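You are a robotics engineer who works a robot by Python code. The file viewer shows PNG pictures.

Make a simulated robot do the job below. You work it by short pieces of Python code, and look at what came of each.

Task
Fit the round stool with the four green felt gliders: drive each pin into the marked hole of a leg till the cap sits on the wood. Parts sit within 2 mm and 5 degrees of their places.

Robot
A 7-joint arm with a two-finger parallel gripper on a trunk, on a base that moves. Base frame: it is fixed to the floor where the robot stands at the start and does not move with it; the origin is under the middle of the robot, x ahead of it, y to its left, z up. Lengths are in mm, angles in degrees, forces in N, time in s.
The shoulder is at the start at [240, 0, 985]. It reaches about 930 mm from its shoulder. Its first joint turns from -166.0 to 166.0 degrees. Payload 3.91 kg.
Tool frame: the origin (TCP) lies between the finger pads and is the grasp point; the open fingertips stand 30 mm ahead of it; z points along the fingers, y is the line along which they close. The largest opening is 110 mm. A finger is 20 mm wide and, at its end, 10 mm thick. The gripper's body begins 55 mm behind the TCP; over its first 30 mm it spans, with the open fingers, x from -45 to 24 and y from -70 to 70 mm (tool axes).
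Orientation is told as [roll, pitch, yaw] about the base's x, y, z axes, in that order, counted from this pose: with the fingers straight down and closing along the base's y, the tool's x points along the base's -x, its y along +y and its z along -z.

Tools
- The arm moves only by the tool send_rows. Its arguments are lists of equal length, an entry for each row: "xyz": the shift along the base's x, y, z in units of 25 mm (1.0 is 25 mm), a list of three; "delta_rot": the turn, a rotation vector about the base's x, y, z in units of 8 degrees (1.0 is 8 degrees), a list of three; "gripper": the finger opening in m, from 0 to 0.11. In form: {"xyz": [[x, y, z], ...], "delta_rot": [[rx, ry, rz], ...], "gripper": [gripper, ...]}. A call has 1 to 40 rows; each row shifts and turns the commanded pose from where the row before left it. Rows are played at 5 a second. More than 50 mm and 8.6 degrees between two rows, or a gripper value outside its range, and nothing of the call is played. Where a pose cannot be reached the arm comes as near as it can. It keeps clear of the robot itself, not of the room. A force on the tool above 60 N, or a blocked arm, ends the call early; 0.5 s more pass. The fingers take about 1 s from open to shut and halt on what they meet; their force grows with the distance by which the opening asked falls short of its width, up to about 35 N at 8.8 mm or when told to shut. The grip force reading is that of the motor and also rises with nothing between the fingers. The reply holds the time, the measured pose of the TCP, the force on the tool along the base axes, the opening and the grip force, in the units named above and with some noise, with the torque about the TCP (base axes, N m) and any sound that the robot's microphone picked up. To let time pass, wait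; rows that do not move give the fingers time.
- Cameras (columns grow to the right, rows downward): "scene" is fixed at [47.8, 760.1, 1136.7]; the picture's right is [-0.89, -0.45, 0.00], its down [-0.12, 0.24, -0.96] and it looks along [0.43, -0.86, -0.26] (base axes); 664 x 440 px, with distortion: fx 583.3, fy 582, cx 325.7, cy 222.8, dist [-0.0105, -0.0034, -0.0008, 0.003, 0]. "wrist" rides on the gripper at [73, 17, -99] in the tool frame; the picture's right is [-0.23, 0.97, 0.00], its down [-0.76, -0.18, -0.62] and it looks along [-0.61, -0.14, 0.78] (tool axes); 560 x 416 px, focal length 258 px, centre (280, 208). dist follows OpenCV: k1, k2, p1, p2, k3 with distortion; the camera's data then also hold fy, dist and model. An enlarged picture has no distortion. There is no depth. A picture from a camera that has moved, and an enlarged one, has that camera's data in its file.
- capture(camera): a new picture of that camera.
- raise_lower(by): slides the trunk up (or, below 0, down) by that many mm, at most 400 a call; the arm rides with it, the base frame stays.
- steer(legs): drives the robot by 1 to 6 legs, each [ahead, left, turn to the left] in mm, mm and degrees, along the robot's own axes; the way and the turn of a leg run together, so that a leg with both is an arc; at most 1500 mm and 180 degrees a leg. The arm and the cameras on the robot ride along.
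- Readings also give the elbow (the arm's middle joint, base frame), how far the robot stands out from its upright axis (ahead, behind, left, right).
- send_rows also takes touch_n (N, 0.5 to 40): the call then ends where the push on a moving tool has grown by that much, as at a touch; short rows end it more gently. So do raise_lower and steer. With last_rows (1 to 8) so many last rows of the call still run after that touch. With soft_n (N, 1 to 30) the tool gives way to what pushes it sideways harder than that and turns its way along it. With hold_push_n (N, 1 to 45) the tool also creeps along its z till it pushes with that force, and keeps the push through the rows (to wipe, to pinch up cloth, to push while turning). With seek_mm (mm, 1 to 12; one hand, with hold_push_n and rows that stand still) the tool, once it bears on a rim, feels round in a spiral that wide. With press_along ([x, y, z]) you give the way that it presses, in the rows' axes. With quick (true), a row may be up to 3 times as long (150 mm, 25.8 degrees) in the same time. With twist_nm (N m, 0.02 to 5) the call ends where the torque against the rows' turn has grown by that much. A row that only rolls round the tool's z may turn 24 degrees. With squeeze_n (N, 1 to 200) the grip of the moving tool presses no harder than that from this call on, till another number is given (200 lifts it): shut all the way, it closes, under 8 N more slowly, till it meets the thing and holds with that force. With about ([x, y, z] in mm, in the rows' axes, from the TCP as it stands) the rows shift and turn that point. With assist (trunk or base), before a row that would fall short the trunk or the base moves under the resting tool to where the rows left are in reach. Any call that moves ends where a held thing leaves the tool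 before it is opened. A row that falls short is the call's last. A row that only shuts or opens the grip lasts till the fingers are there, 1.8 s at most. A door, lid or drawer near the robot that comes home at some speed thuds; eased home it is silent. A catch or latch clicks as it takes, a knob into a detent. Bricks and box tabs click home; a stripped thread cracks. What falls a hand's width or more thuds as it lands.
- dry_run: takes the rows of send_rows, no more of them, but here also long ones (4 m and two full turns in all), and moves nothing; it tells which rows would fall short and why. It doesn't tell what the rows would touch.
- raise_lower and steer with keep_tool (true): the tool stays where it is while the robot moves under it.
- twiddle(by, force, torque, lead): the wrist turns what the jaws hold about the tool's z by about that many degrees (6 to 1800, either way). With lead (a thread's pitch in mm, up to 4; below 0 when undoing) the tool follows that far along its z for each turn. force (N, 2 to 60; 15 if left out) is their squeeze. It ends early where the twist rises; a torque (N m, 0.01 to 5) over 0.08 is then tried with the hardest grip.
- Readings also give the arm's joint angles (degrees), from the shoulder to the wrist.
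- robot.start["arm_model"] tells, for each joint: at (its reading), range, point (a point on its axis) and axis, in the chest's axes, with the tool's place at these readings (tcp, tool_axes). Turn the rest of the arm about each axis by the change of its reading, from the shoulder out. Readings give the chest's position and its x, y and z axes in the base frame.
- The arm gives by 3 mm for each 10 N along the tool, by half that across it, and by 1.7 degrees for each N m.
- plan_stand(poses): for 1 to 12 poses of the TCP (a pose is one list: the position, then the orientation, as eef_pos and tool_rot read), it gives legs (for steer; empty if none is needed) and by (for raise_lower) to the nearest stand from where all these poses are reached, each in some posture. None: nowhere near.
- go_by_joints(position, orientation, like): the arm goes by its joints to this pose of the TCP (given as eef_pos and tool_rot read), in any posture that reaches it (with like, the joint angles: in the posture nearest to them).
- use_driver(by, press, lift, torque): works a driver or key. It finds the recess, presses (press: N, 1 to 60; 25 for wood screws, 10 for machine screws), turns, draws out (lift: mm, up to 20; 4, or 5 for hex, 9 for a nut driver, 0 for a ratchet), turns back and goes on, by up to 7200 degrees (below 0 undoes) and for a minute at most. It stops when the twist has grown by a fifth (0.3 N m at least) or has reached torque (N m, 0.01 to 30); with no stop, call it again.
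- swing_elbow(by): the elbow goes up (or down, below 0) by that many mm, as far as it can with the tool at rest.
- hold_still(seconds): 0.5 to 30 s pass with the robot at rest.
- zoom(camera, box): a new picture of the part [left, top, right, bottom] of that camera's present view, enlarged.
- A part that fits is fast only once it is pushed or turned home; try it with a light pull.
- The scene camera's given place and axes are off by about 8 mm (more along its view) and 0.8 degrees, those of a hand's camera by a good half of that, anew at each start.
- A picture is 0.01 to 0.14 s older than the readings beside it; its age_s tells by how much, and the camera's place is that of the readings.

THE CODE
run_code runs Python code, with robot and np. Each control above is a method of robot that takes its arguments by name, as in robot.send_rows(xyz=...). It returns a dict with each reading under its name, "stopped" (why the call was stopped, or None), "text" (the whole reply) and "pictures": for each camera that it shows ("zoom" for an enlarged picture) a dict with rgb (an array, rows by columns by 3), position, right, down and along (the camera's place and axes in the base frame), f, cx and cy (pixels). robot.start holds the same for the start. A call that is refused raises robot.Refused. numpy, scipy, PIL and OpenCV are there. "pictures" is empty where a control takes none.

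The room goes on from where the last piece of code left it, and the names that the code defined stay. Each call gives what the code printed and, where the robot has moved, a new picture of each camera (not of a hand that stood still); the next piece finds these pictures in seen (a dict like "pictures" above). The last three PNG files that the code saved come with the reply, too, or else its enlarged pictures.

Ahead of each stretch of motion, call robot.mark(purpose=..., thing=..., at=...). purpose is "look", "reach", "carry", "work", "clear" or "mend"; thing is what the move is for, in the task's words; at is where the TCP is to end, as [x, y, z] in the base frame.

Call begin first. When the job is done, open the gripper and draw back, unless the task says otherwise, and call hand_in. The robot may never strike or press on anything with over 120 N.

Request:
begin()

```text
The code runs in /workdir/runs/start0.
time: 0.0
eef_pos: [352.7, -428.9, 1023.8]
tool_rot: [0.0, 0.0, 0.0]
contact_force: [-0.1, 0.0, -0.2]
torque: [0.02, -0.01, 0.04]
opening: 110.0
gripper_force: 0.1
joint angles: [18.9, 111.1, 69.4, 102.4, 64.2, 104.1, 51.6]
elbow: [542.3, -138.5, 1126.1]
trunk travel left (down, up): [-500.0, 182.0]
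robot x, y, heading: [-1.2, 2.3, 0.2]
stands out: [616.0, 340.0, 340.0, 499.0]
chest position: [140.1, -0.7, 984.3]
chest axes: [[1.0, 0.0, 0.0], [0.0, 1.0, 0.0], [0.0, 0.0, 1.0]]
at 0 s; pictures: scene, wrist
```

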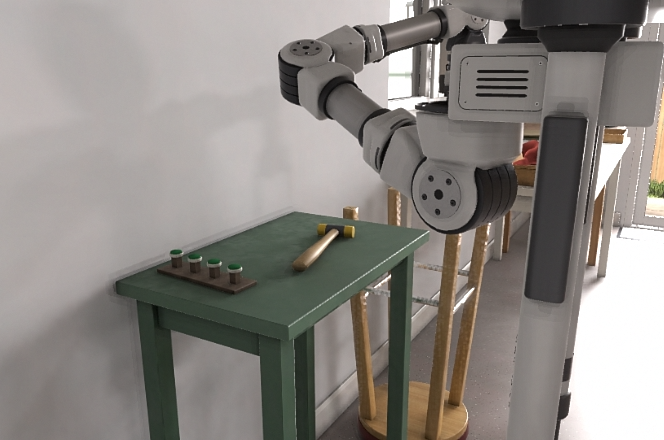

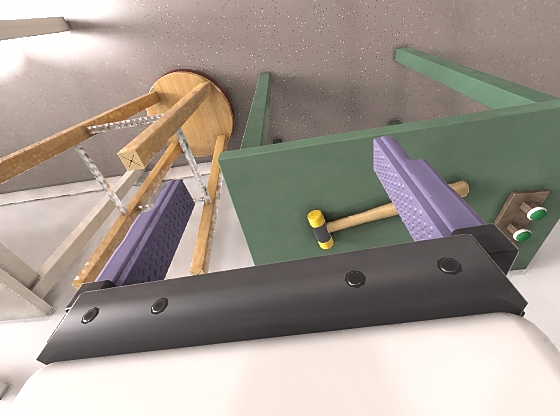

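```python
import json
for k,v in robot.start.items():
    if k not in('pictures','text'): print(k, v)
for c,p in robot.start['pictures'].items():
    print(c,{k:v for k,v in p.items() if k!='rgb'})
z=robot.zoom(camera='scene',box=[140,230,270,310])
z=robot.zoom(camera='scene',box=[270,190,400,290])
z=robot.zoom(camera='wrist',box=[60,110,240,290])
```

```text
stopped None
time 0.0
eef_pos [352.7, -428.9, 1023.8]
tool_rot [0.0, 0.0, 0.0]
contact_force [-0.1, 0.0, -0.2]
torque [0.02, -0.01, 0.04]
opening 110.0
gripper_force 0.1
joint angles [18.9, 111.1, 69.4, 102.4, 64.2, 104.1, 51.6]
elbow [542.3, -138.5, 1126.1]
trunk travel left (down, up) [-500.0, 182.0]
robot x, y, heading [-1.2, 2.3, 0.2]
stands out [616.0, 340.0, 340.0, 499.0]
chest position [140.1, -0.7, 984.3]
chest axes [[1.0, 0.0, 0.0], [0.0, 1.0, 0.0], [0.0, 0.0, 1.0]]
arm_model {'at': [18.94, 111.11, 69.43, 102.37, 64.21, 104.06, 51.55], 'range': [[-164.0, 164.0], [-66.0, 124.0], [-147.0, 147.0], [2.0, 147.0], [-164.0, 164.0], [-115.0, 115.0], [-172.0, 172.0]], 'point': [[100.0, 0.0, 100.0], [100.0, 0.0, 0.0], [195.3, -32.7, 38.9], [402.7, -138.8, 141.2], [360.5, -243.2, 184.1], [212.9, -429.2, 243.6], [212.9, -429.2, 173.6]], 'axis': [[0.0, 0.0, -1.0], [-0.3246, -0.9458, 0.0], [0.8824, -0.3029, 0.3601], [0.2048, -0.4418, -0.8734], [-0.6029, -0.7599, 0.2431], [0.7834, -0.6215, 0.0], [-0.0001, -0.0001, -1.0]], 'slides': [False, False, False, False, False, False, False], 'tcp': [212.9, -429.2, 38.6], 'tool_axes': [[-1.0, -0.0004, 0.0001], [-0.0004, 1.0, -0.0001], [-0.0001, -0.0001, -1.0]]}
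scene {'position': array([  47.8,  760.1, 1136.7]), 'right': array([-0.8946, -0.447 ,  0.    ]), 'down': array([-0.1184,  0.237 , -0.9643]), 'along': array([ 0.431 , -0.8626, -0.2649]), 'f': 583.3, 'cx': 325.7, 'cy': 222.8, 'fy': 582.0, 'dist': array([-0.0105, -0.0034, -0.0008,  0.003 ,  0.    ]), 'model': 'radial', 'age_s': 0.086}
wrist {'position': array([ 278.9, -411.8, 1122.4]), 'right': array([2.272e-01, 9.738e-01, 5.000e-04]), 'down': array([ 0.7612, -0.1779,  0.6236]), 'along': array([ 0.6073, -0.1413, -0.7818]), 'f': 257.7, 'cx': 280.0, 'cy': 208.0, 'age_s': 0.041}
at 0 s; pictures: 002_zoom.png, 003_zoom.png, 004_zoom.png
```

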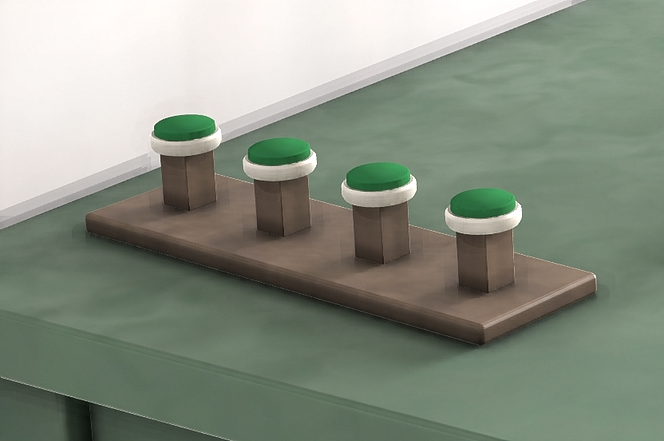

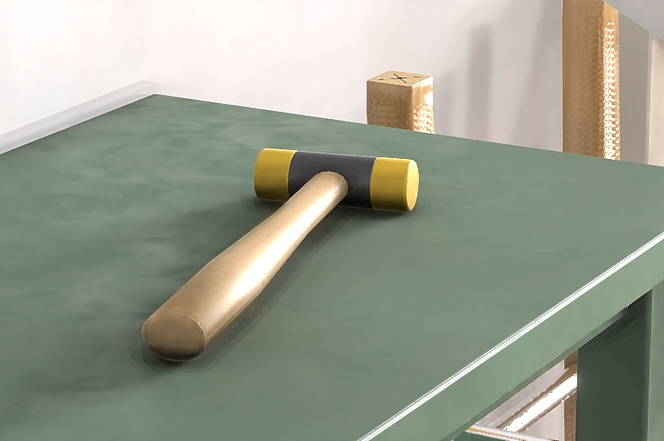

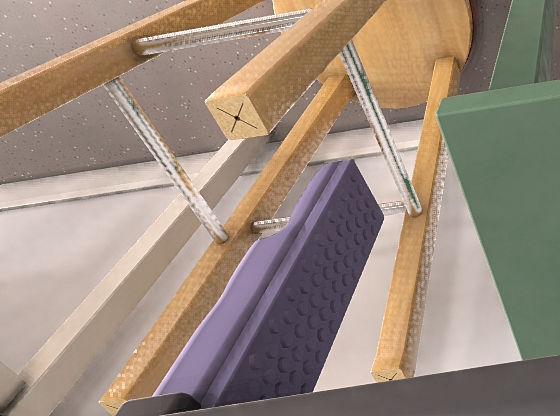

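```python
import cv2
from PIL import Image
from scipy.spatial.transform import Rotation as Rot
from scipy.optimize import least_squares
def ray(p,u,v):
    f=p['f']; fy=p.get('fy',f)
    if 'dist' in p and p['dist'] is not None:
        K=np.array([[f,0,p['cx']],[0,fy,p['cy']],[0,0,1.]])
        x,y=cv2.undistortPoints(np.array([[[u,v]]],float),K,np.array(p['dist'],float))[0,0]
    else: x,y=(u-p['cx'])/f,(v-p['cy'])/fy
    d=np.array(p['along'])+x*np.array(p['right'])+y*np.array(p['down'])
    return np.array(p['position'],float), d/np.linalg.norm(d)
def proj(p,X):
    d=np.array(X,float)-p['position']
    z=d@p['along']; x=d@p['right']/z; y=d@p['down']/z
    if 'dist' in p and p['dist'] is not None:
        k1,k2,p1,p2,k3=p['dist']; r2=x*x+y*y; s=1+k1*r2+k2*r2*r2+k3*r2**3
        x,y=x*s+2*p1*x*y+p2*(r2+2*x*x), y*s+p1*(r2+2*y*y)+2*p2*x*y
    return np.array([p['cx']+p['f']*x,p['cy']+p.get('fy',p['f'])*y])
def tri(rays):
    A=np.zeros((3,3));b=np.zeros(3)
    for o,d in rays:
        M=np.eye(3)-np.outer(d,d);A+=M;b+=M@o
    X=np.linalg.solve(A,b)
    return X,[round(float(np.linalg.norm(np.cross(X-o,d))),2) for o,d in rays]
def onz(r,z):
    o,d=r; return o+d*(z-o[2])/d[2]
def zoom(cam,box):
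    return robot.zoom(camera=cam,box=[int(round(b)) for b in box])['pictures']['zoom']
def info(p): return {k:v for k,v in p.items() if k!='rgb'}
S0=robot.start['pictures']['scene'];W0=robot.start['pictures']['wrist']
np.set_printoptions(precision=2,suppress=True)
za=zoom('wrist',[470,170,560,260]);print(info(za))
zb=zoom('wrist',[290,160,490,280]);print(info(zb))
zc=zoom('scene',[330,170,510,290]);print(info(zc))
```

```text
{'position': array([ 278.9, -411.8, 1122.4]), 'right': array([0.23, 0.97, 0.  ]), 'down': array([ 0.76, -0.18,  0.62]), 'along': array([ 0.61, -0.14, -0.78]), 'f': 1191.3, 'cx': -734.2, 'cy': 175.6, 'age_s': 0.041}
{'position': array([ 278.9, -411.8, 1122.4]), 'right': array([0.23, 0.97, 0.  ]), 'down': array([ 0.76, -0.18,  0.62]), 'along': array([ 0.61, -0.14, -0.78]), 'f': 721.6, 'cx': -28.0, 'cy': 174.4, 'age_s': 0.041}
{'position': array([  47.8,  760.1, 1136.7]), 'right': array([-0.89, -0.45,  0.  ]), 'down': array([-0.12,  0.24, -0.96]), 'along': array([ 0.43, -0.86, -0.26]), 'f': 2136.6, 'cx': -13.0, 'cy': 193.8, 'age_s': 0.086}
at 0 s; pictures: 005_zoom.png, 006_zoom.png, 007_zoom.png
```

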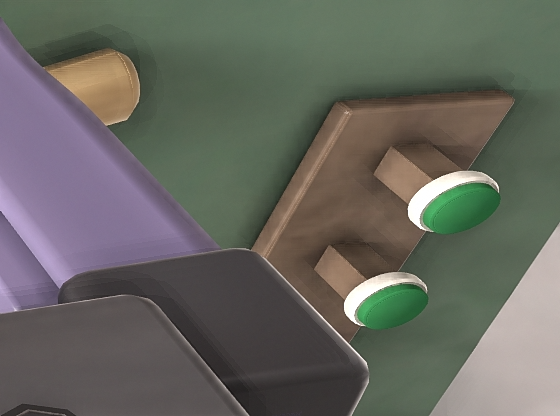

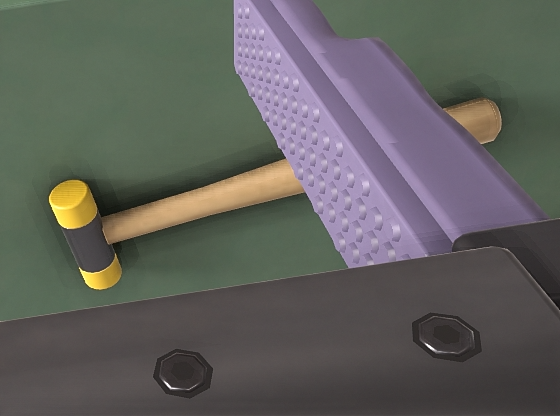

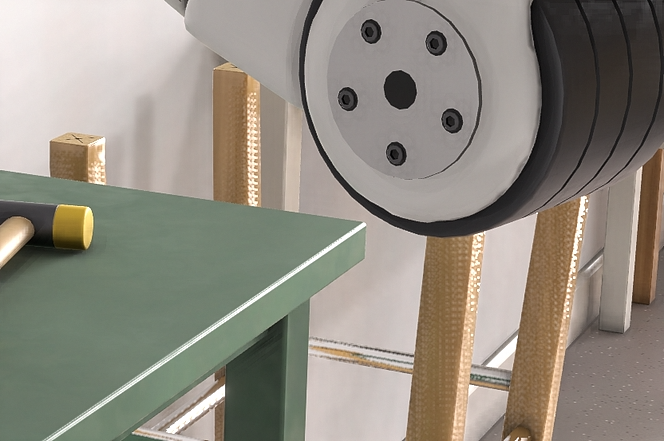

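```python
zs1=zoom('scene',[140,230,270,310]); zs2=zoom('scene',[270,190,400,290]); zw1=zoom('wrist',[60,110,240,290])
print('g4',tri([ray(zs1,483,198),ray(za,462,207)]))
print('g3',tri([ray(zs1,378,172),ray(za,394,305)]))
print('rack corner near left',tri([ray(zs1,484,327),ray(za,514,96)]))
print('rack corner near right',tri([ray(zs1,596,275),ray(za,343,103)]))
print('hammer face near',tri([ray(zs2,412,185),ray(zb,69,194)]))
print('handle end',tri([ray(zs2,174,338),ray(zb,495,120)]))
print('table corner',tri([ray(zc,365,224),ray(zw1,440,102)]))
print('leg far left',tri([ray(zc,77,139),ray(zw1,388,376)]))
print('leg far right',tri([ray(zc,236,67),ray(zw1,112,406)]))
for u,v in [(184,123),(279,147),(378,172),(483,198)]: print(onz(ray(zs1,u,v),770))
for z in (720,740,760,780): print(z,onz(ray(zw1,237,118),z))
```

```text
g4 (array([643.24, -54.41, 788.16]), [6.39, 6.39])
g3 (array([693.41, -60.72, 788.02]), [6.0, 6.0])
rack corner near left (array([622.63, -21.58, 755.49]), [7.62, 7.62])
rack corner near right (array([614.14, -80.22, 754.76]), [6.35, 6.35])
hammer face near (array([ 573.97, -419.89,  766.26]), [8.85, 8.85])
handle end (array([ 576.15, -166.94,  763.03]), [9.72, 9.72])
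table corner (array([ 432.44, -548.17,  750.36]), [6.9, 6.9])
leg far left (array([ 710.41, -713.37,  742.12]), [6.12, 6.12])
leg far right (array([  693.12, -1023.35,   741.17]), [5.42, 5.42])
[ 819.14 -105.49  770.  ]
[766.25 -98.57 770.  ]
[713.82 -91.73 770.  ]
[661.31 -85.29 770.  ]
720 [ 430.59 -712.96  720.  ]
740 [ 423.05 -697.99  740.  ]
760 [ 415.51 -683.03  760.  ]
780 [ 407.97 -668.06  780.  ]
at 0 s; pictures: 008_zoom.png, 009_zoom.png, 010_zoom.png
```

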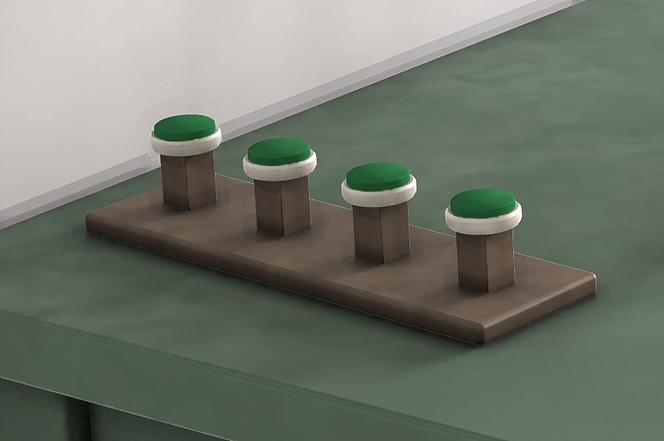

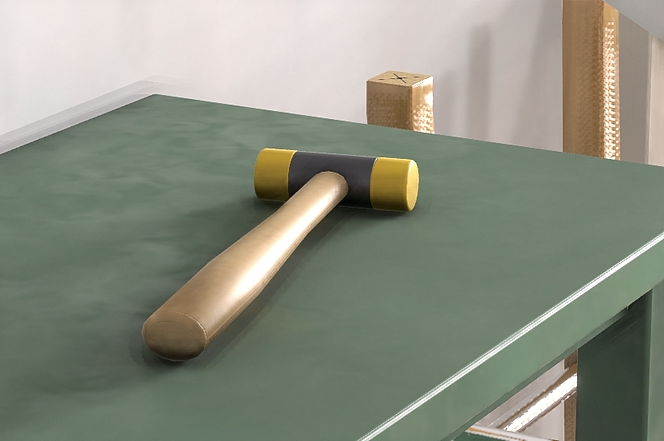

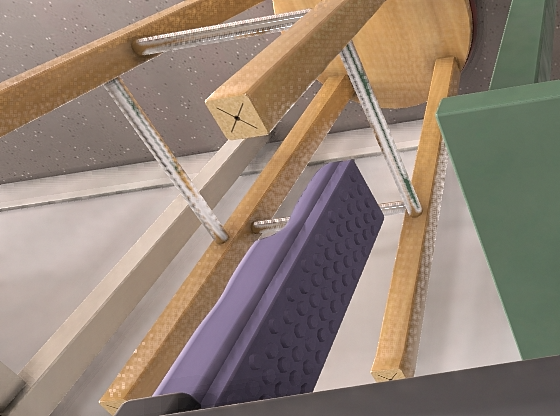

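```python
z1=zoom('scene',[335,195,375,225]); z2=zoom('wrist',[110,140,154,180]); z3=zoom('scene',[340,280,520,440])
for nm,uv in dict(nl=(288,325),fl=(116,282),fr=(296,211),nr=(429,231)).items(): print(nm,onz(ray(S0,*uv),760))
for uv in [(359,412),(468,415),(415,382)]: print('seat',onz(ray(S0,*uv),45))
for uv in [(149,92),(232,135),(185,70),(215,85)]: print('seat w',onz(ray(W0,*uv),45))
for uv in [(262,73),(268,73),(397,50),(405,48)]: print('table foot',onz(ray(W0,*uv),0))
for uv in [(70,22),(68,30)]: print('other foot',onz(ray(W0,*uv),0))
for uv in [(0,197),(100,183)]: print('wall foot',onz(ray(W0,*uv),0))
```

```text
nl [453.74  73.39 760.  ]
fl [816.94  58.62 760.  ]
fr [ 783.21 -536.74  760.  ]
nr [ 414.48 -509.07  760.  ]
seat [ 692. -769.   45.]
seat [ 372.91 -910.14   45.  ]
seat [  588.2  -1027.51    45.  ]
seat w [ 430.12 -975.71   45.  ]
seat w [ 671.57 -717.85   45.  ]
seat w [ 390.81 -802.84   45.  ]
seat w [ 465.2 -713.2   45. ]
table foot [ 473.98 -529.38    0.  ]
table foot [ 479.34 -506.42    0.  ]
table foot [513.96 -16.52   0.  ]
table foot [514.08  12.2    0.  ]
other foot [  162.99 -1146.32     0.  ]
other foot [  181.38 -1170.15     0.  ]
wall foot [  733.91 -2065.34     0.  ]
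wall foot [  778.08 -1483.03     0.  ]
at 0 s; pictures: 011_zoom.png, 012_zoom.png, 013_zoom.png
```

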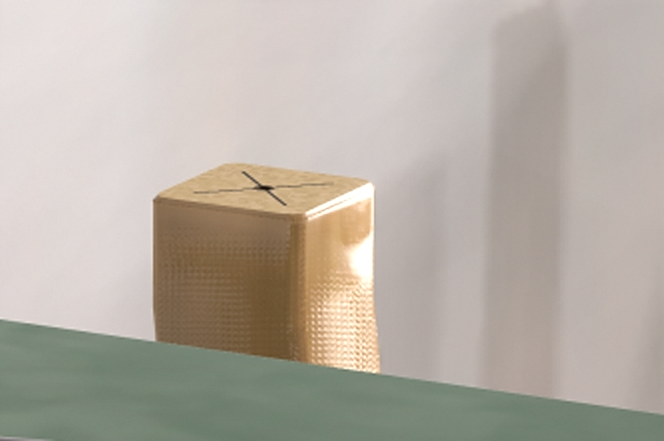

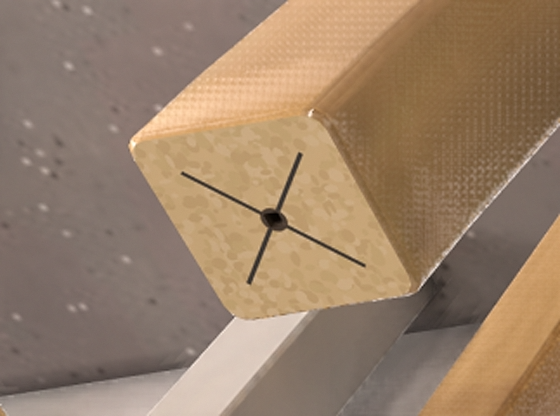

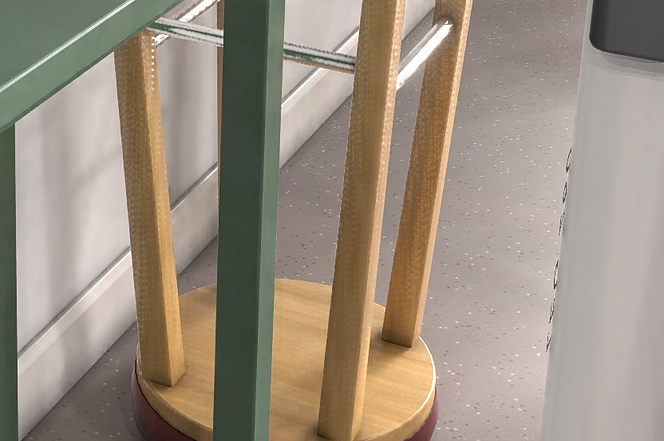

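```python
R0=np.diag([-1.,1,-1])
def Rm(rpy): return Rot.from_euler('xyz',rpy,degrees=True).as_matrix()@R0
def rpy(R): return Rot.from_matrix(R@R0.T).as_euler('xyz',degrees=True)
class St: pass
st=St(); st.p=np.array(robot.start['eef_pos']); st.R=Rm(robot.start['tool_rot']); st.g=0.11; st.last=robot.start
LOG=[]
def upd(r,show=True):
    st.p=np.array(r['eef_pos'],float); st.R=Rm(r['tool_rot']); st.last=r; LOG.append({k:v for k,v in r.items() if k!='pictures'})
    if show: print('t',r['time'],'p',r['eef_pos'],'rot',r['tool_rot'],'F',r['contact_force'],'T',r['torque'],'open',r['opening'],'gf',r['gripper_force'],'stop',r['stopped'],'\n  q',r['joint angles'],'elbow',r['elbow'])
    return r
def plan(way,g=None,vmax=40,wmax=7.5,p0=None,Rs=None,g0=None,nmin=2,ease=True,smooth=0):
    # way: list of (pos,R or None). Smooth, eased rows through the points
    P=[st.p.copy() if p0 is None else np.array(p0,float)]; RR=[st.R if Rs is None else Rs]
    for p,R in way: P.append(np.array(p,float)); RR.append(RR[-1] if R is None else R)
    dp=[];dq=[]
    for i in range(len(P)-1):
        rv=Rot.from_matrix(RR[i+1]@RR[i].T).as_rotvec()
        L=max(np.linalg.norm(P[i+1]-P[i])/vmax,np.degrees(np.linalg.norm(rv))/wmax,1e-3)
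        m=max(2,int(L*20))
        for k in range(m):
            dp.append(P[i]+(P[i+1]-P[i])*k/m); dq.append((Rot.from_rotvec(rv*k/m)*Rot.from_matrix(RR[i])).as_quat())
    dp.append(P[-1]);dq.append(Rot.from_matrix(RR[-1]).as_quat()); dp=np.array(dp);dq=np.array(dq)
    for i in range(1,len(dq)):
        if dq[i]@dq[i-1]<0: dq[i]*=-1
    if smooth:
        def sm(a):
            w=min(smooth,len(a)-1); e=np.vstack([2*a[0]-a[w:0:-1],a,2*a[-1]-a[-2:-w-2:-1]]); k=np.hanning(2*w+1);k/=k.sum()
            return np.stack([np.convolve(e[:,j],k,'valid') for j in range(a.shape[1])],1)
        dp=sm(dp);dq=sm(dq)
    dq/=np.linalg.norm(dq,axis=1)[:,None]
    rq=Rot.from_quat(dq)
    ds=np.maximum(np.linalg.norm(np.diff(dp,axis=0),axis=1)/vmax,np.degrees((rq[1:]*rq[:-1].inv()).magnitude())/wmax)+1e-9
    s=np.r_[0,np.cumsum(ds)]; L=s[-1]
    if ease:
        n=max(nmin,int(np.ceil(L+2))); w=np.array([min(1,(i+1)/3,(n-i)/3) for i in range(n)])
    else:
        n=max(nmin,int(np.ceil(L))); w=np.ones(n)
    t=np.r_[0,np.cumsum(w)]/w.sum()*L
    pp=np.stack([np.interp(t,s,dp[:,j]) for j in range(3)],1); qq=Rot.from_quat(np.stack([np.interp(t,s,dq[:,j]) for j in range(4)],1))
    xyz=np.diff(pp,axis=0)/25; rot=np.degrees((qq[1:]*qq[:-1].inv()).as_rotvec())/8
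    g0=st.g if g0 is None else g0; g=g0 if g is None else g
    return dict(xyz=xyz.tolist(),delta_rot=rot.tolist(),gripper=[float(g)]*n)
def go(way,g=None,kw={},**k):
    rows=plan(way,g,**k); r=robot.send_rows(**rows,**kw); st.g=rows['gripper'][-1]; return upd(r)
VIEWS={}
def snap(name,boxes=()):
    r=robot.capture(camera='wrist'); p=r['pictures']['wrist']
    VIEWS[name]=dict(p=st.p.copy(),R=st.R.copy(),pic=p,z=[zoom('wrist',b) for b in boxes]); return VIEWS[name]
VIEWS['start']=dict(p=st.p.copy(),R=st.R.copy(),pic=W0,z=[za,zb,zw1,z2])
zf1=zoom('wrist',[150,160,220,212]); zf2=zoom('wrist',[355,120,425,172]); VIEWS['start']['z']+= [zf1,zf2]
robot.mark(purpose='reach',thing='green felt glider',at=[794,-73,812])
r=go([((650,-140,940),Rm([0,0,-5]))],g=0.05)
print(r['text'])
```

```text
t 3.0 p [647.3, -139.0, 940.7] rot [-0.2, -0.1, -4.9] F [-0.2, -0.4, -0.6] T [-0.02, -0.02, 0.0] open 49.7 gf 0.1 stop None 
  q [-40.0, 104.7, 75.0, 112.0, 70.5, 97.8, 109.5] elbow [525.0, 194.2, 1086.7]
time: 3.0
eef_pos: [647.3, -139.0, 940.7]
tool_rot: [-0.2, -0.1, -4.9]
contact_force: [-0.2, -0.4, -0.6]
torque: [-0.02, -0.02, 0.0]
opening: 49.7
gripper_force: 0.1
joint angles: [-40.0, 104.7, 75.0, 112.0, 70.5, 97.8, 109.5]
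elbow: [525.0, 194.2, 1086.7]
joints allow a turn about the tool's z of: [60.0, -290.0]
trunk travel left (down, up): [-500.0, 182.0]
robot x, y, heading: [-1.2, 2.3, 0.2]
stands out: [695.0, 340.0, 340.0, 340.0]
chest position: [140.2, -0.7, 984.0]
chest axes: [[1.0, 0.0, -0.0001], [0.0, 1.0, 0.0], [0.0001, 0.0, 1.0]]
at 3 s; pictures: scene, wrist, 014_zoom.png, 015_zoom.png
```

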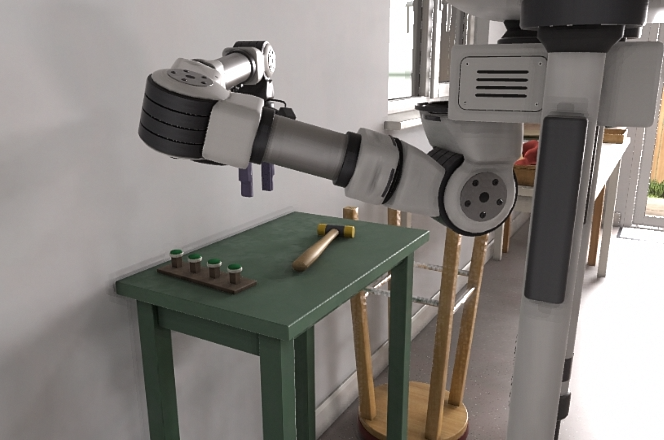

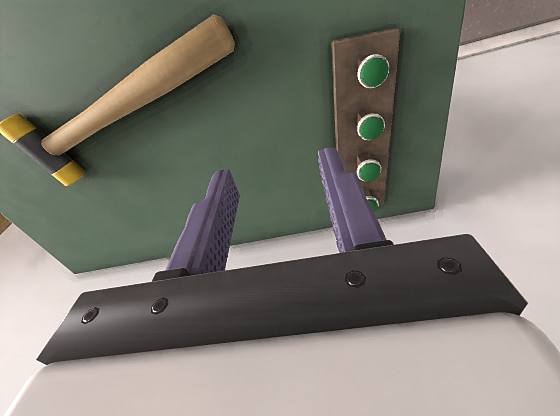

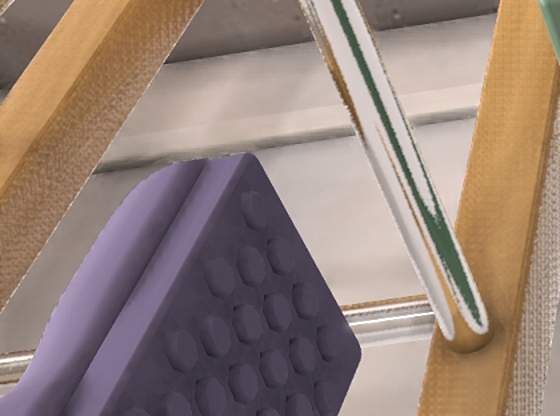

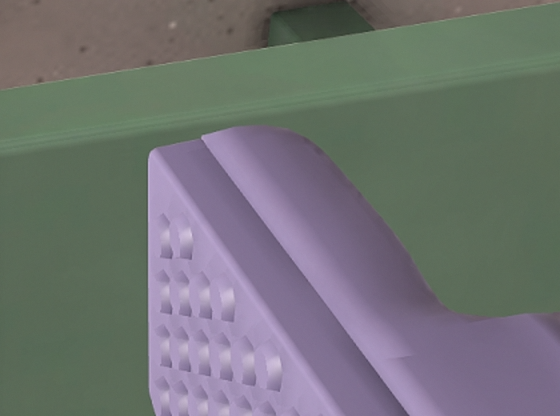

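```python
def pose_from_cam(pic):
    # nominal camera pose in tool frame
    Rc=np.stack([pic['right'],pic['down'],pic['along']],1)
    return np.array(pic['position']),Rc
for nm,pic in (('start',W0),('r',r['pictures']['wrist']),('seen',seen['wrist'])):
    print(nm,pic['position'],[list(pic[k]) for k in('right','down','along')],pic['age_s'])
o,Rc=pose_from_cam(W0); print(Rm([0,0,0]).T@(o-np.array(robot.start['eef_pos'])), (Rm([0,0,0]).T@Rc).round(4).tolist())
o,Rc=pose_from_cam(r['pictures']['wrist']); print(st.R.T@(o-st.p), (st.R.T@Rc).round(4).tolist())
rr=robot.capture(camera='wrist'); print(rr['text'])
v=snap('a1',[[320,20,430,102],[320,105,430,187],[0,5,250,191]])
```

```text
Traceback (most recent call last):
  File "code6", line 6, in <module>
    for nm,pic in (('start',W0),('r',r['pictures']['wrist']),('seen',seen['wrist'])):
                                     ~~~~~~~~~~~~~^^^^^^^^^
KeyError: 'wrist'
at 3 s; pictures: none, as the robot has not moved
```

```python
print(seen['wrist']['position'].tolist(),[seen['wrist'][k].tolist() for k in('right','down','along')])
o,Rc=pose_from_cam(W0); print(Rm([0,0,0]).T@(o-np.array(robot.start['eef_pos'])), (Rm([0,0,0]).T@Rc).round(4).tolist())
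o,Rc=pose_from_cam(seen['wrist']); print(st.R.T@(o-st.p), (st.R.T@Rc).round(4).tolist())
for i in range(3):
    rr=robot.capture(camera='wrist'); print(rr.keys(), rr['pictures']['wrist']['position'].tolist(),rr['pictures']['wrist']['along'].tolist())
print(rr['text'])
v=snap('a1',[[320,20,430,102],[320,105,430,187],[0,5,250,191]])
```

```text
[576.8, -115.3, 1039.8] [[0.3068, 0.9518, -0.0004], [0.7438, -0.2395, 0.6239], [0.5938, -0.1917, -0.7814]]
[ 73.8  17.1 -98.6] [[-0.2272, -0.7612, -0.6073], [0.9738, -0.1779, -0.1413], [-0.0005, -0.6236, 0.7818]]
[ 72.09  17.25 -99.29] [[-0.2244, -0.7626, -0.6066], [0.9745, -0.1773, -0.1375], [-0.0026, -0.622, 0.7829]]
dict_keys(['stopped', 'text', 'taken', 'pictures']) [576.8, -115.3, 1039.8] [0.5938, -0.1917, -0.7814]
dict_keys(['stopped', 'text', 'taken', 'pictures']) [576.8, -115.3, 1039.8] [0.5938, -0.1917, -0.7814]
dict_keys(['stopped', 'text', 'taken', 'pictures']) [576.8, -115.3, 1039.8] [0.5938, -0.1917, -0.7814]
taken
at 3 s; pictures: 022_zoom.png, 023_zoom.png, 024_zoom.png
```

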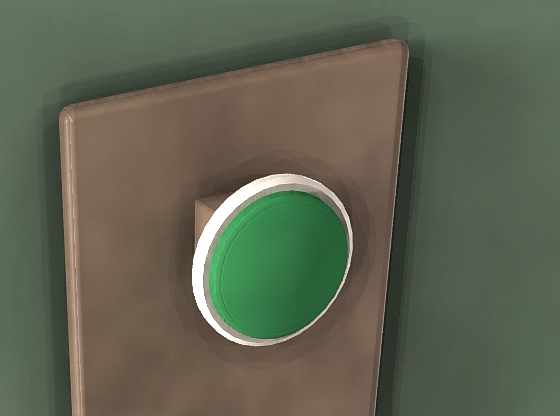

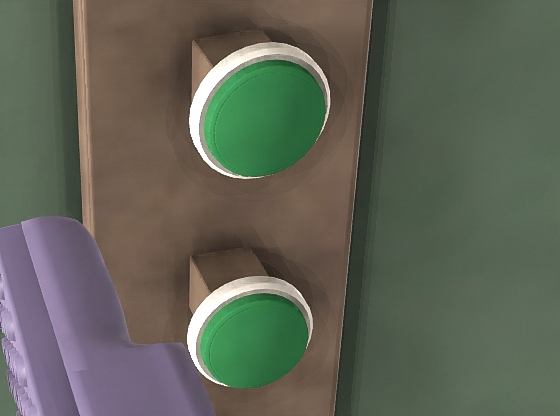

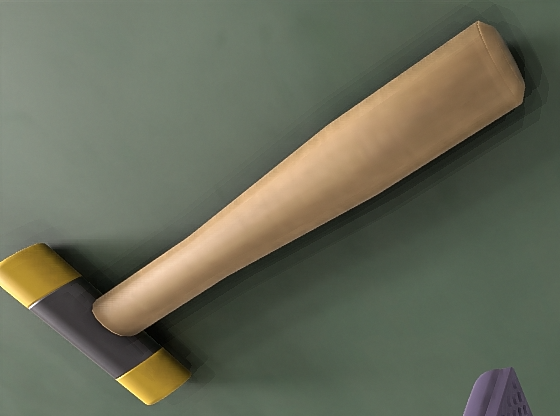

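```python
A=VIEWS['a1']['z']
print('g4',tri([ray(A[0],284,263),ray(za,464,209)]))
print('g3',tri([ray(A[1],269,121),ray(za,395,307)]))
print('rack c',tri([ray(A[0],66,112),ray(za,345,106)]))
print('rack c',tri([ray(A[0],404,44),ray(za,513,96)]))
for pic,uv in((A[0],(284,263)),(A[1],(269,121)),(A[1],(256,344))): print(onz(ray(pic,*uv),783))
def greenmask(rgb):
    a=rgb.astype(float); return ((a[...,1]-a[...,0])/(a[...,1]+a[...,0]+8)>0.27)&(a[...,1]>35)
for i,pic in enumerate((A[0],A[1],za)):
    m=greenmask(pic['rgb']); im=pic['rgb'].copy(); cs,_=cv2.findContours(m.astype(np.uint8),cv2.RETR_EXTERNAL,cv2.CHAIN_APPROX_NONE); cv2.drawContours(im,cs,-1,(255,0,0),1); Image.fromarray(im).save(f'm{i}.png')
```

```text
g4 (array([647.43, -52.05, 793.29]), [1.1, 1.1])
g3 (array([698.29, -58.52, 792.35]), [0.58, 0.58])
rack c (array([619.25, -78.4 , 759.89]), [0.54, 0.54])
rack c (array([627.32, -20.39, 761.04]), [0.66, 0.66])
[649.57 -48.6  783.  ]
[702.39 -56.   783.  ]
[754.49 -63.63 783.  ]
at 3 s; pictures: m0.png, m1.png, m2.png
```

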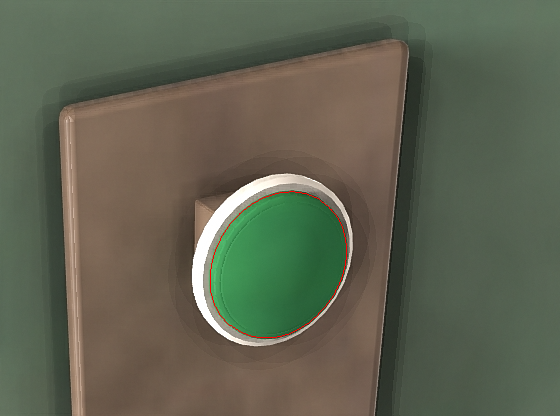

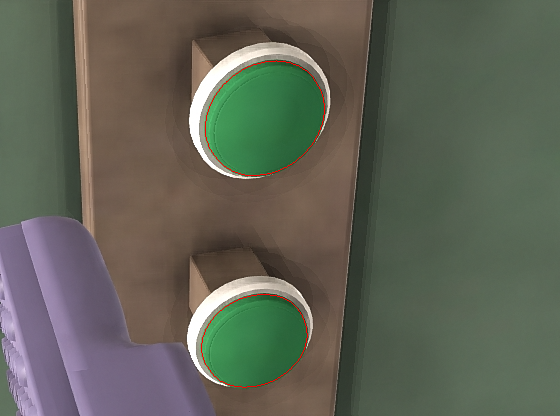

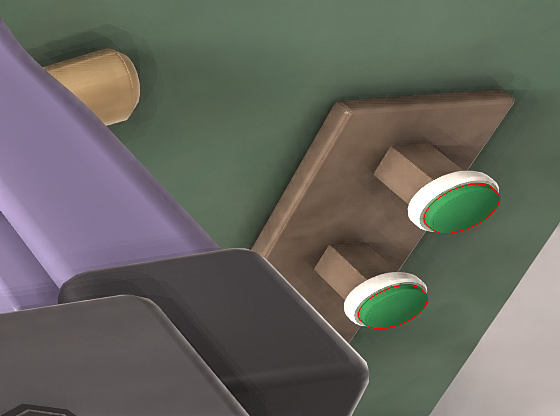

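```python
P1=VIEWS['a1']['pic']
print('table far corners',onz(ray(P1,436,208),752),onz(ray(P1,77,274),752))
print('baseboard foot',onz(ray(P1,460,44),0),onz(ray(P1,558,21),0))
print('tab corner start',onz(ray(W0,220,155),752),onz(ray(W0,559,100),752))
Image.fromarray(P1['rgb']).resize((1120,832),Image.LANCZOS).save('p1.png')
```

```text
table far corners [863.82  26.26 752.  ] [ 828.15 -579.83  752.  ]
baseboard foot [872.09 436.51   0.  ] [901.09 734.41   0.  ]
tab corner start [ 440.81 -546.68  752.  ] [468.71 -60.96 752.  ]
at 3 s; pictures: p1.png
```

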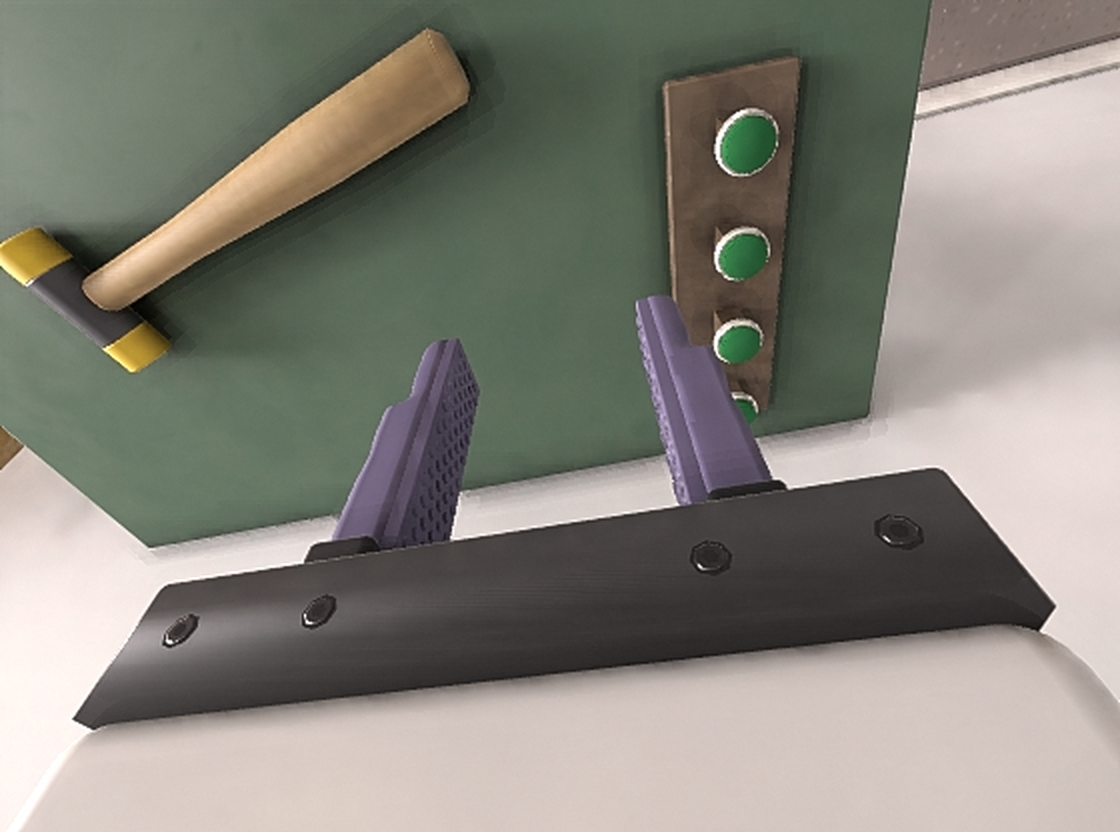

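```python
zz=zoom('scene',[140,25,400,215])
# kinematic model
AM=robot.start['arm_model']
def fk(q,chest=None,frames=False):
    T=np.eye(4); pts=[]
    for i in range(7):
        a=np.array(AM['axis'][i]);a/=np.linalg.norm(a);p=np.array(AM['point'][i])
        pts.append((T[:3,:3]@p+T[:3,3],T[:3,:3]@a))
        Rr=Rot.from_rotvec(a*np.radians(q[i]-AM['at'][i])).as_matrix()
        M=np.eye(4);M[:3,:3]=Rr;M[:3,3]=p-Rr@p;T=T@M
    c=np.array(st.last['chest position']) if chest is None else np.array(chest)
    tcp=T[:3,:3]@np.array(AM['tcp'])+T[:3,3]+c; R=T[:3,:3]@np.array(AM['tool_axes']).T
    if frames: return tcp,R,[(p+c,a) for p,a in pts]
    return tcp,R
t,R,fr=fk(st.last['joint angles'],frames=True); print(t,rpy(R))
for p,a in fr: print(p,a,proj(zz,p))
Mp=np.array([73.05,17.0,-99.0]); a_=np.radians(13.12); t_=np.radians(38.57)
rad=np.array([np.cos(a_),np.sin(a_),0]); Mr=np.array([-np.sin(a_),np.cos(a_),0]); Ma=-rad*np.sin(t_)+np.array([0,0,np.cos(t_)]); Md=np.cross(Ma,Mr); MR=np.stack([Mr,Md,Ma],1); print(MR.round(4).tolist())
def toolpose(pic):
    o,Rc=pose_from_cam(pic); U,_,Vt=np.linalg.svd(Rc); Rc=U@Vt; R=Rc@MR.T; return o-R@Mp,R
for pic in (W0,P1):
    p,R=toolpose(pic); print(p,rpy(R))
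```

```text
[ 649.1  -139.75  940.15] [-0.11  0.06 -4.82]
[ 240.2   -0.7 1084. ] [ 0.  0. -1.] [761.66 186.55]
[240.2  -0.7 984. ] [ 0.64 -0.77  0.  ] [751.47 362.16]
[ 320.22   66.45 1011.41] [0.74 0.62 0.25] [580.86 322.31]
[ 527.07  195.52 1084.17] [ 0.35 -0.04 -0.93] [126.35 192.53]
[ 587.86   95.15 1111.58] [ 0.25 -0.96  0.14] [154.12 132.06]
[ 649.35 -139.4  1145.15] [ 0.97  0.25 -0.  ] [284.51  77.54]
[ 649.26 -139.52 1075.15] [-0. -0. -1.] [287.81 170.6 ]
[[-0.227, -0.7614, -0.6072], [0.9739, -0.1775, -0.1415], [0.0, -0.6235, 0.7818]]
[ 351.97 -428.77 1023.41] [ 0.03 -0.01 -0.01]
[ 648.24 -138.34  940.85] [-0.03 -0.03 -4.75]
at 3 s; pictures: 025_zoom.png
```

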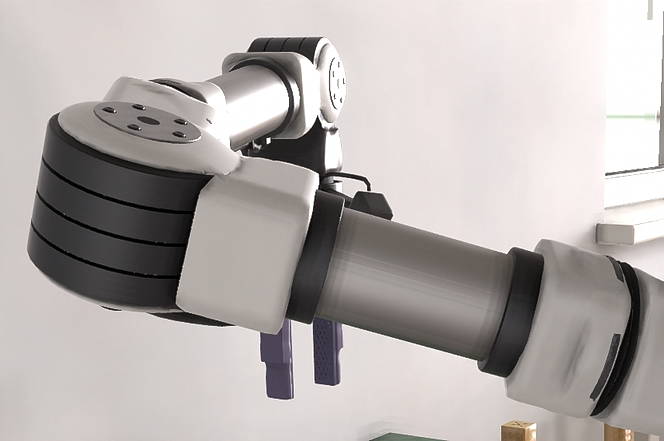

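```python
r=go([((780,-76,868),Rm([0,0,-3.3]))],g=0.045)
v=snap('a2')
print(toolpose(v['pic'])[0],rpy(toolpose(v['pic'])[1]),fk(r['joint angles'])[0])
r=upd(robot.hold_still(seconds=0.5))
v=snap('a2')
print(toolpose(v['pic'])[0],rpy(toolpose(v['pic'])[1]),fk(r['joint angles'])[0])
for g in ([800,-72,792],[749,-65,792],[698,-58.5,792]): print(proj(v['pic'],g))
```

```text
t 4.9 p [783.0, -79.3, 868.1] rot [0.1, 0.1, -3.2] F [-0.4, -0.8, 0.5] T [0.01, -0.02, -0.01] open 44.8 gf 0.0 stop None 
  q [-37.7, 98.1, 85.1, 90.7, 81.8, 94.9, 129.5] elbow [546.3, 190.3, 1036.7]
[782.88 -77.77 867.21] [ 0.1   0.12 -3.21] [783.25 -78.51 867.54]
t 5.4 p [781.2, -76.9, 867.8] rot [0.1, 0.0, -3.2] F [-0.6, -0.6, 0.5] T [0.0, 0.0, 0.0] open 44.8 gf 0.1 stop None 
  q [-37.9, 98.1, 85.1, 90.9, 81.9, 94.9, 129.4] elbow [539.4, 190.2, 1038.6]
[782.   -76.5  867.93] [ 0.06  0.12 -3.17] [782.87 -77.14 867.37]
[292.46 157.75]
[282.82  84.48]
[267.56 -24.03]
at 5 s; pictures: scene, wrist
```

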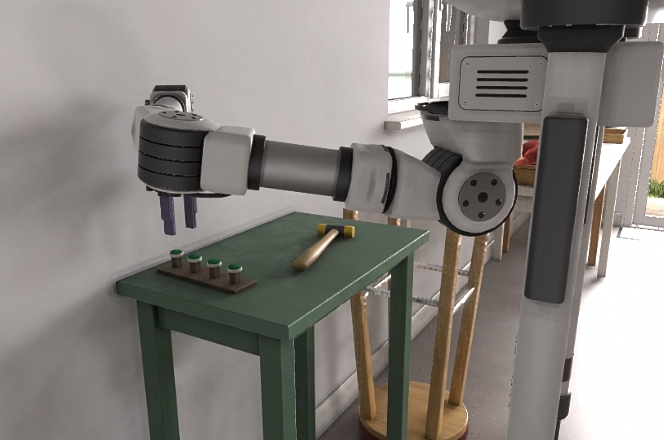

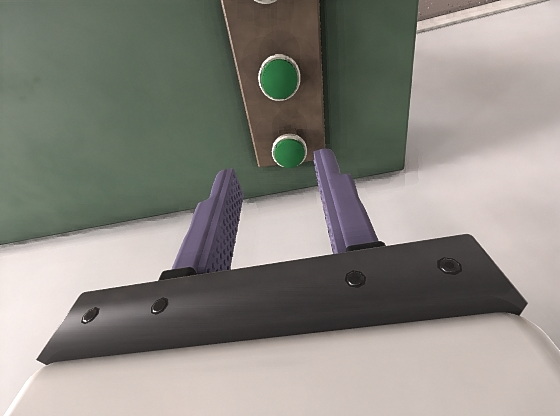

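```python
v=snap('a2',[[230,40,330,114],[245,118,345,192]])
zl=zoom('wrist',[195,155,265,207]); zr=zoom('wrist',[290,140,360,192]); v['zl']=zl; v['zr']=zr
Image.fromarray(np.hstack([zl['rgb'],zr['rgb']])).resize((1680,624),Image.LANCZOS).save('f.png')
Image.fromarray(np.hstack([zf1['rgb'],zf2['rgb']])).resize((1680,624),Image.LANCZOS).save('f0.png')
Image.fromarray(np.hstack([v['z'][0]['rgb'],v['z'][1]['rgb']])).save('g.png')
```

```text
at 5 s; pictures: f.png, f0.png, g.png
```

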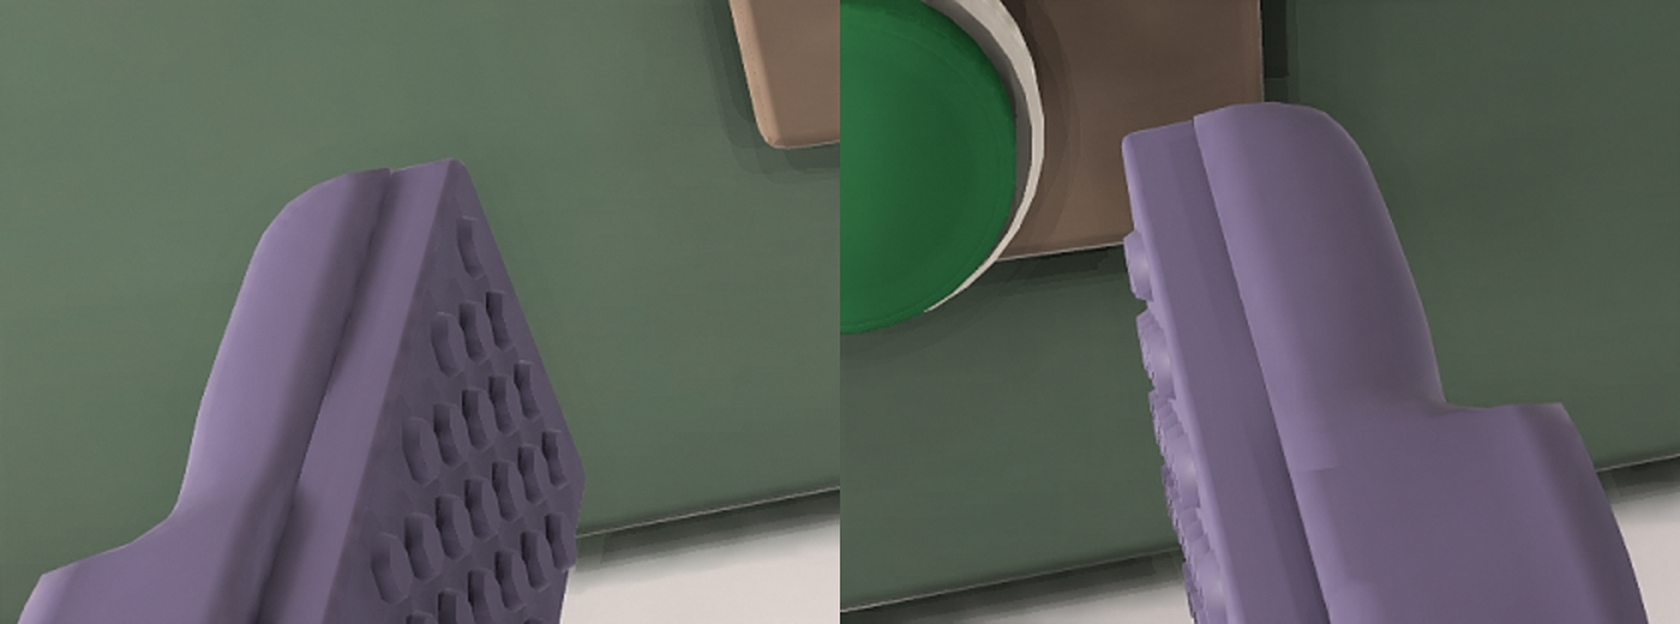

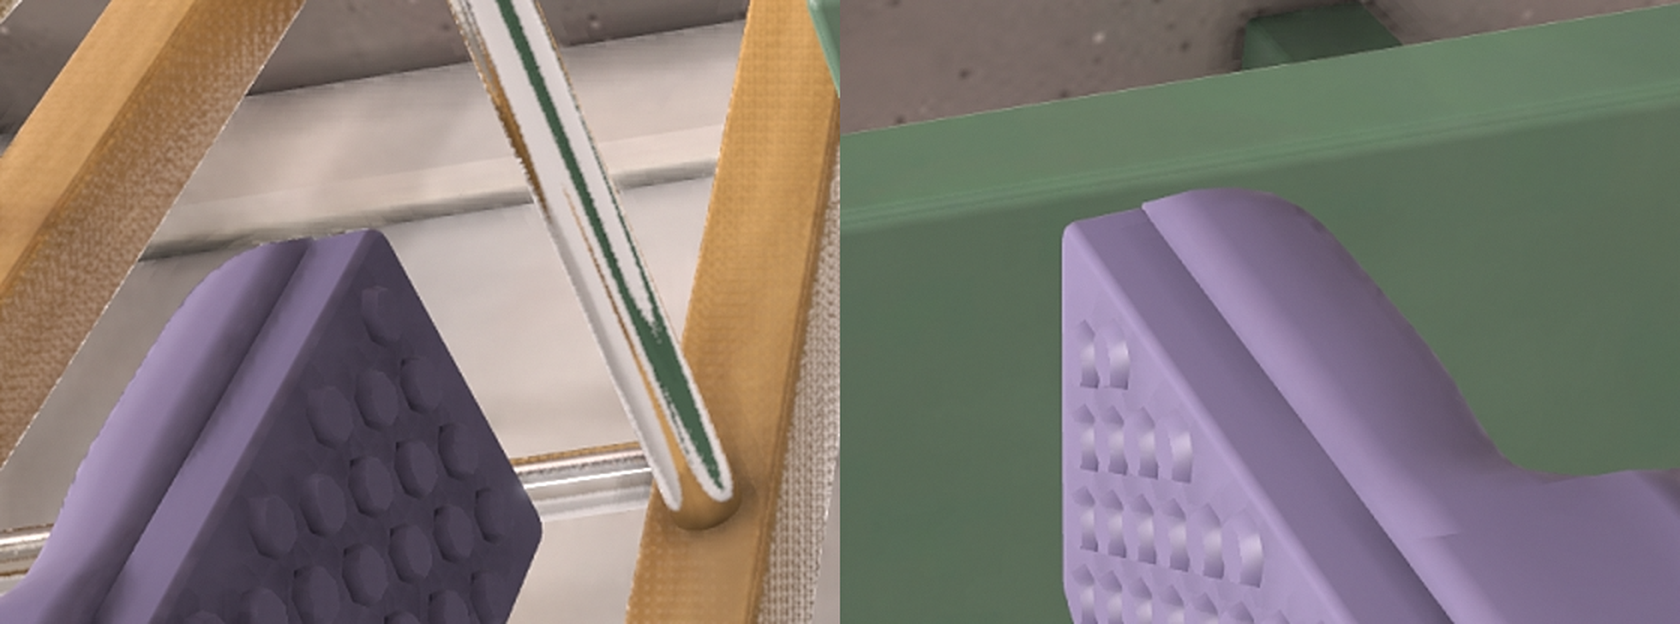

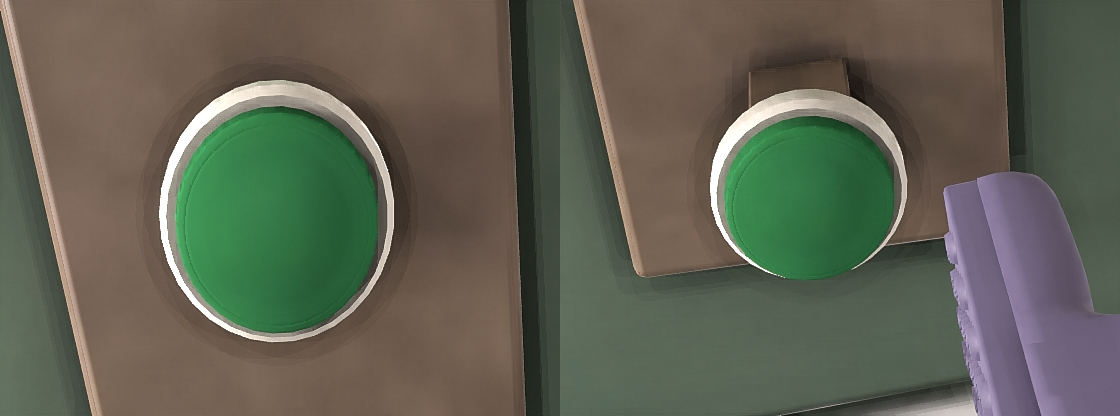

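```python
from scipy.spatial import ConvexHull
from scipy import ndimage as ndi
DEL=np.zeros(6)
def cal(pic,d=None):
    d=DEL if d is None else d
    p,R=toolpose(pic); o=p+R@(Mp+d[:3]); Rc=R@Rot.from_rotvec(np.radians(d[3:])).as_matrix()@MR
    q={k:pic[k] for k in('f','cx','cy','rgb')}; q.update(position=o,right=Rc[:,0],down=Rc[:,1],along=Rc[:,2]); return q
def projN(p,X):
    d=np.atleast_2d(X)-p['position']; z=d@p['along']
    return np.stack([p['cx']+p['f']*(d@p['right'])/z,p['cy']+p['f']*(d@p['down'])/z],1)
def felt_edge(pic,seed,step=4):
    m=greenmask(cv2.GaussianBlur(pic['rgb'],(0,0),0.8)); m=ndi.binary_fill_holes(ndi.binary_opening(m,iterations=2))
    lab,_=ndi.label(m); l=lab[int(seed[1]),int(seed[0])]; assert l>0
    cs,_=cv2.findContours((lab==l).astype(np.uint8),cv2.RETR_EXTERNAL,cv2.CHAIN_APPROX_NONE); c=max(cs,key=len)[:,0,:].astype(float)
    cen=c.mean(0); a=cv2.GaussianBlur(pic['rgb'].astype(np.float32),(0,0),0.8); gch=a[...,1]-a[...,0]
    out=[]
    for q in c[::step]:
        if q[0]<6 or q[1]<6 or q[0]>a.shape[1]-7 or q[1]>a.shape[0]-7: continue
        n=(q-cen)/np.linalg.norm(q-cen); s=np.linspace(-3,4,29); pr=ndi.map_coordinates(gch,[q[1]+s*n[1],q[0]+s*n[0]],order=1)
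        lo,hi=pr[-3:].mean(),pr[:3].mean(); k=np.nonzero(pr<(lo+hi)/2)[0]
        if hi-lo<8 or len(k)==0 or k[0]==0: continue
        k=k[0]; t=s[k-1]+(s[k]-s[k-1])*(pr[k-1]-(lo+hi)/2)/(pr[k-1]-pr[k]); out.append(q+n*t+0.5)
    return np.array(out)
TH=np.linspace(0,2*np.pi,72,endpoint=False)
def rings(c,rs,Rg=None):
    P=np.vstack([np.stack([r*np.cos(TH),r*np.sin(TH),np.full(72,z)],1) for r,z in rs])
    return (P if Rg is None else P@Rg.T)+c
def hulld(pic,P3,E):
    h=ConvexHull(projN(pic,P3)); return (E@h.equations[:,:2].T+h.equations[:,2]).max(1)
def feltrings(rf,hf,b): return [(rf,-hf),(rf,-b),(rf-0.3*b,-0.3*b),(rf-b,0)]
a2=VIEWS['a2']
GO=[(3,za,(462,207)),(2,za,(394,305)),(3,A[0],(284,263)),(2,A[1],(269,121)),(1,A[1],(256,344)),(1,a2['z'][0],(278,230)),(0,a2['z'][1],(250,205))]
GO=[(i,p,felt_edge(p,s)) for i,p,s in GO]
FO=[(zl,(459/1.5,157/1.5),1,-1,44.9),(zl,(587/1.5,479/1.5),-1,-1,44.9),(zr,(281/1.5,133/1.5),1,1,44.9),
    (zf1,(378/1.5,227/1.5),1,-1,110),(zf1,(544/1.5,527/1.5),-1,-1,110),(zf2,(223/1.5,224/1.5),1,1,110),(zf2,(223/1.5,590/1.5),-1,1,110)]
def res(x,parts=False):
    d=x[:6]; rf,hf,b,w,e=x[6:11]; g0=x[11:14]; gd=np.r_[x[14:16],0]; out=[]
    for i,p,E in GO: out.append(hulld(cal(p,d),rings(g0+i*gd,feltrings(rf,hf,b)),E)/p['f']*258/0.3/np.sqrt(len(E)/6))
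    for p,uv,sx,sy,op in FO:
        tp,tR=toolpose(p); out.append((projN(cal(p,d),tp+tR@np.array([sx*w,sy*(op/2+e),30]))[0]-uv)/p['f']*258/0.3)
    out.append(np.r_[d[:3]/4,d[3:]/0.45,(hf-3)/0.5,(b-0.8)/0.3,(w-10)/0.7,(e-0.3)/0.5])
    return out if parts else np.concatenate(out)
x0=np.r_[np.zeros(6),12,3,0.8,10,0.3,800,-72,792,-51,6.5]
s=least_squares(res,x0,diff_step=None,x_scale=1.0); print(s.x,s.cost); print(np.sqrt(np.diag(np.linalg.inv(s.jac.T@s.jac))))
print([round(float(np.sqrt((o**2).sum())),2) for o in res(s.x,True)])
```

```text
[  3.74   2.    -1.89  -0.3   -0.11  -0.19  10.98   3.11   0.75   9.7
   0.81 791.03 -69.47 800.13 -49.3    6.73] 7.292202424550846
[0.41 0.19 0.54 0.08 0.11 0.04 0.07 0.31 0.28 0.09 0.17 0.38 0.16 0.84
 0.08 0.11]
[0.69, 0.84, 0.86, 0.92, 1.54, 1.32, 1.12, 0.72, 1.11, 0.54, 0.25, 0.38, 0.24, 0.92, 1.82]
at 5 s; pictures: none, as the robot has not moved
```

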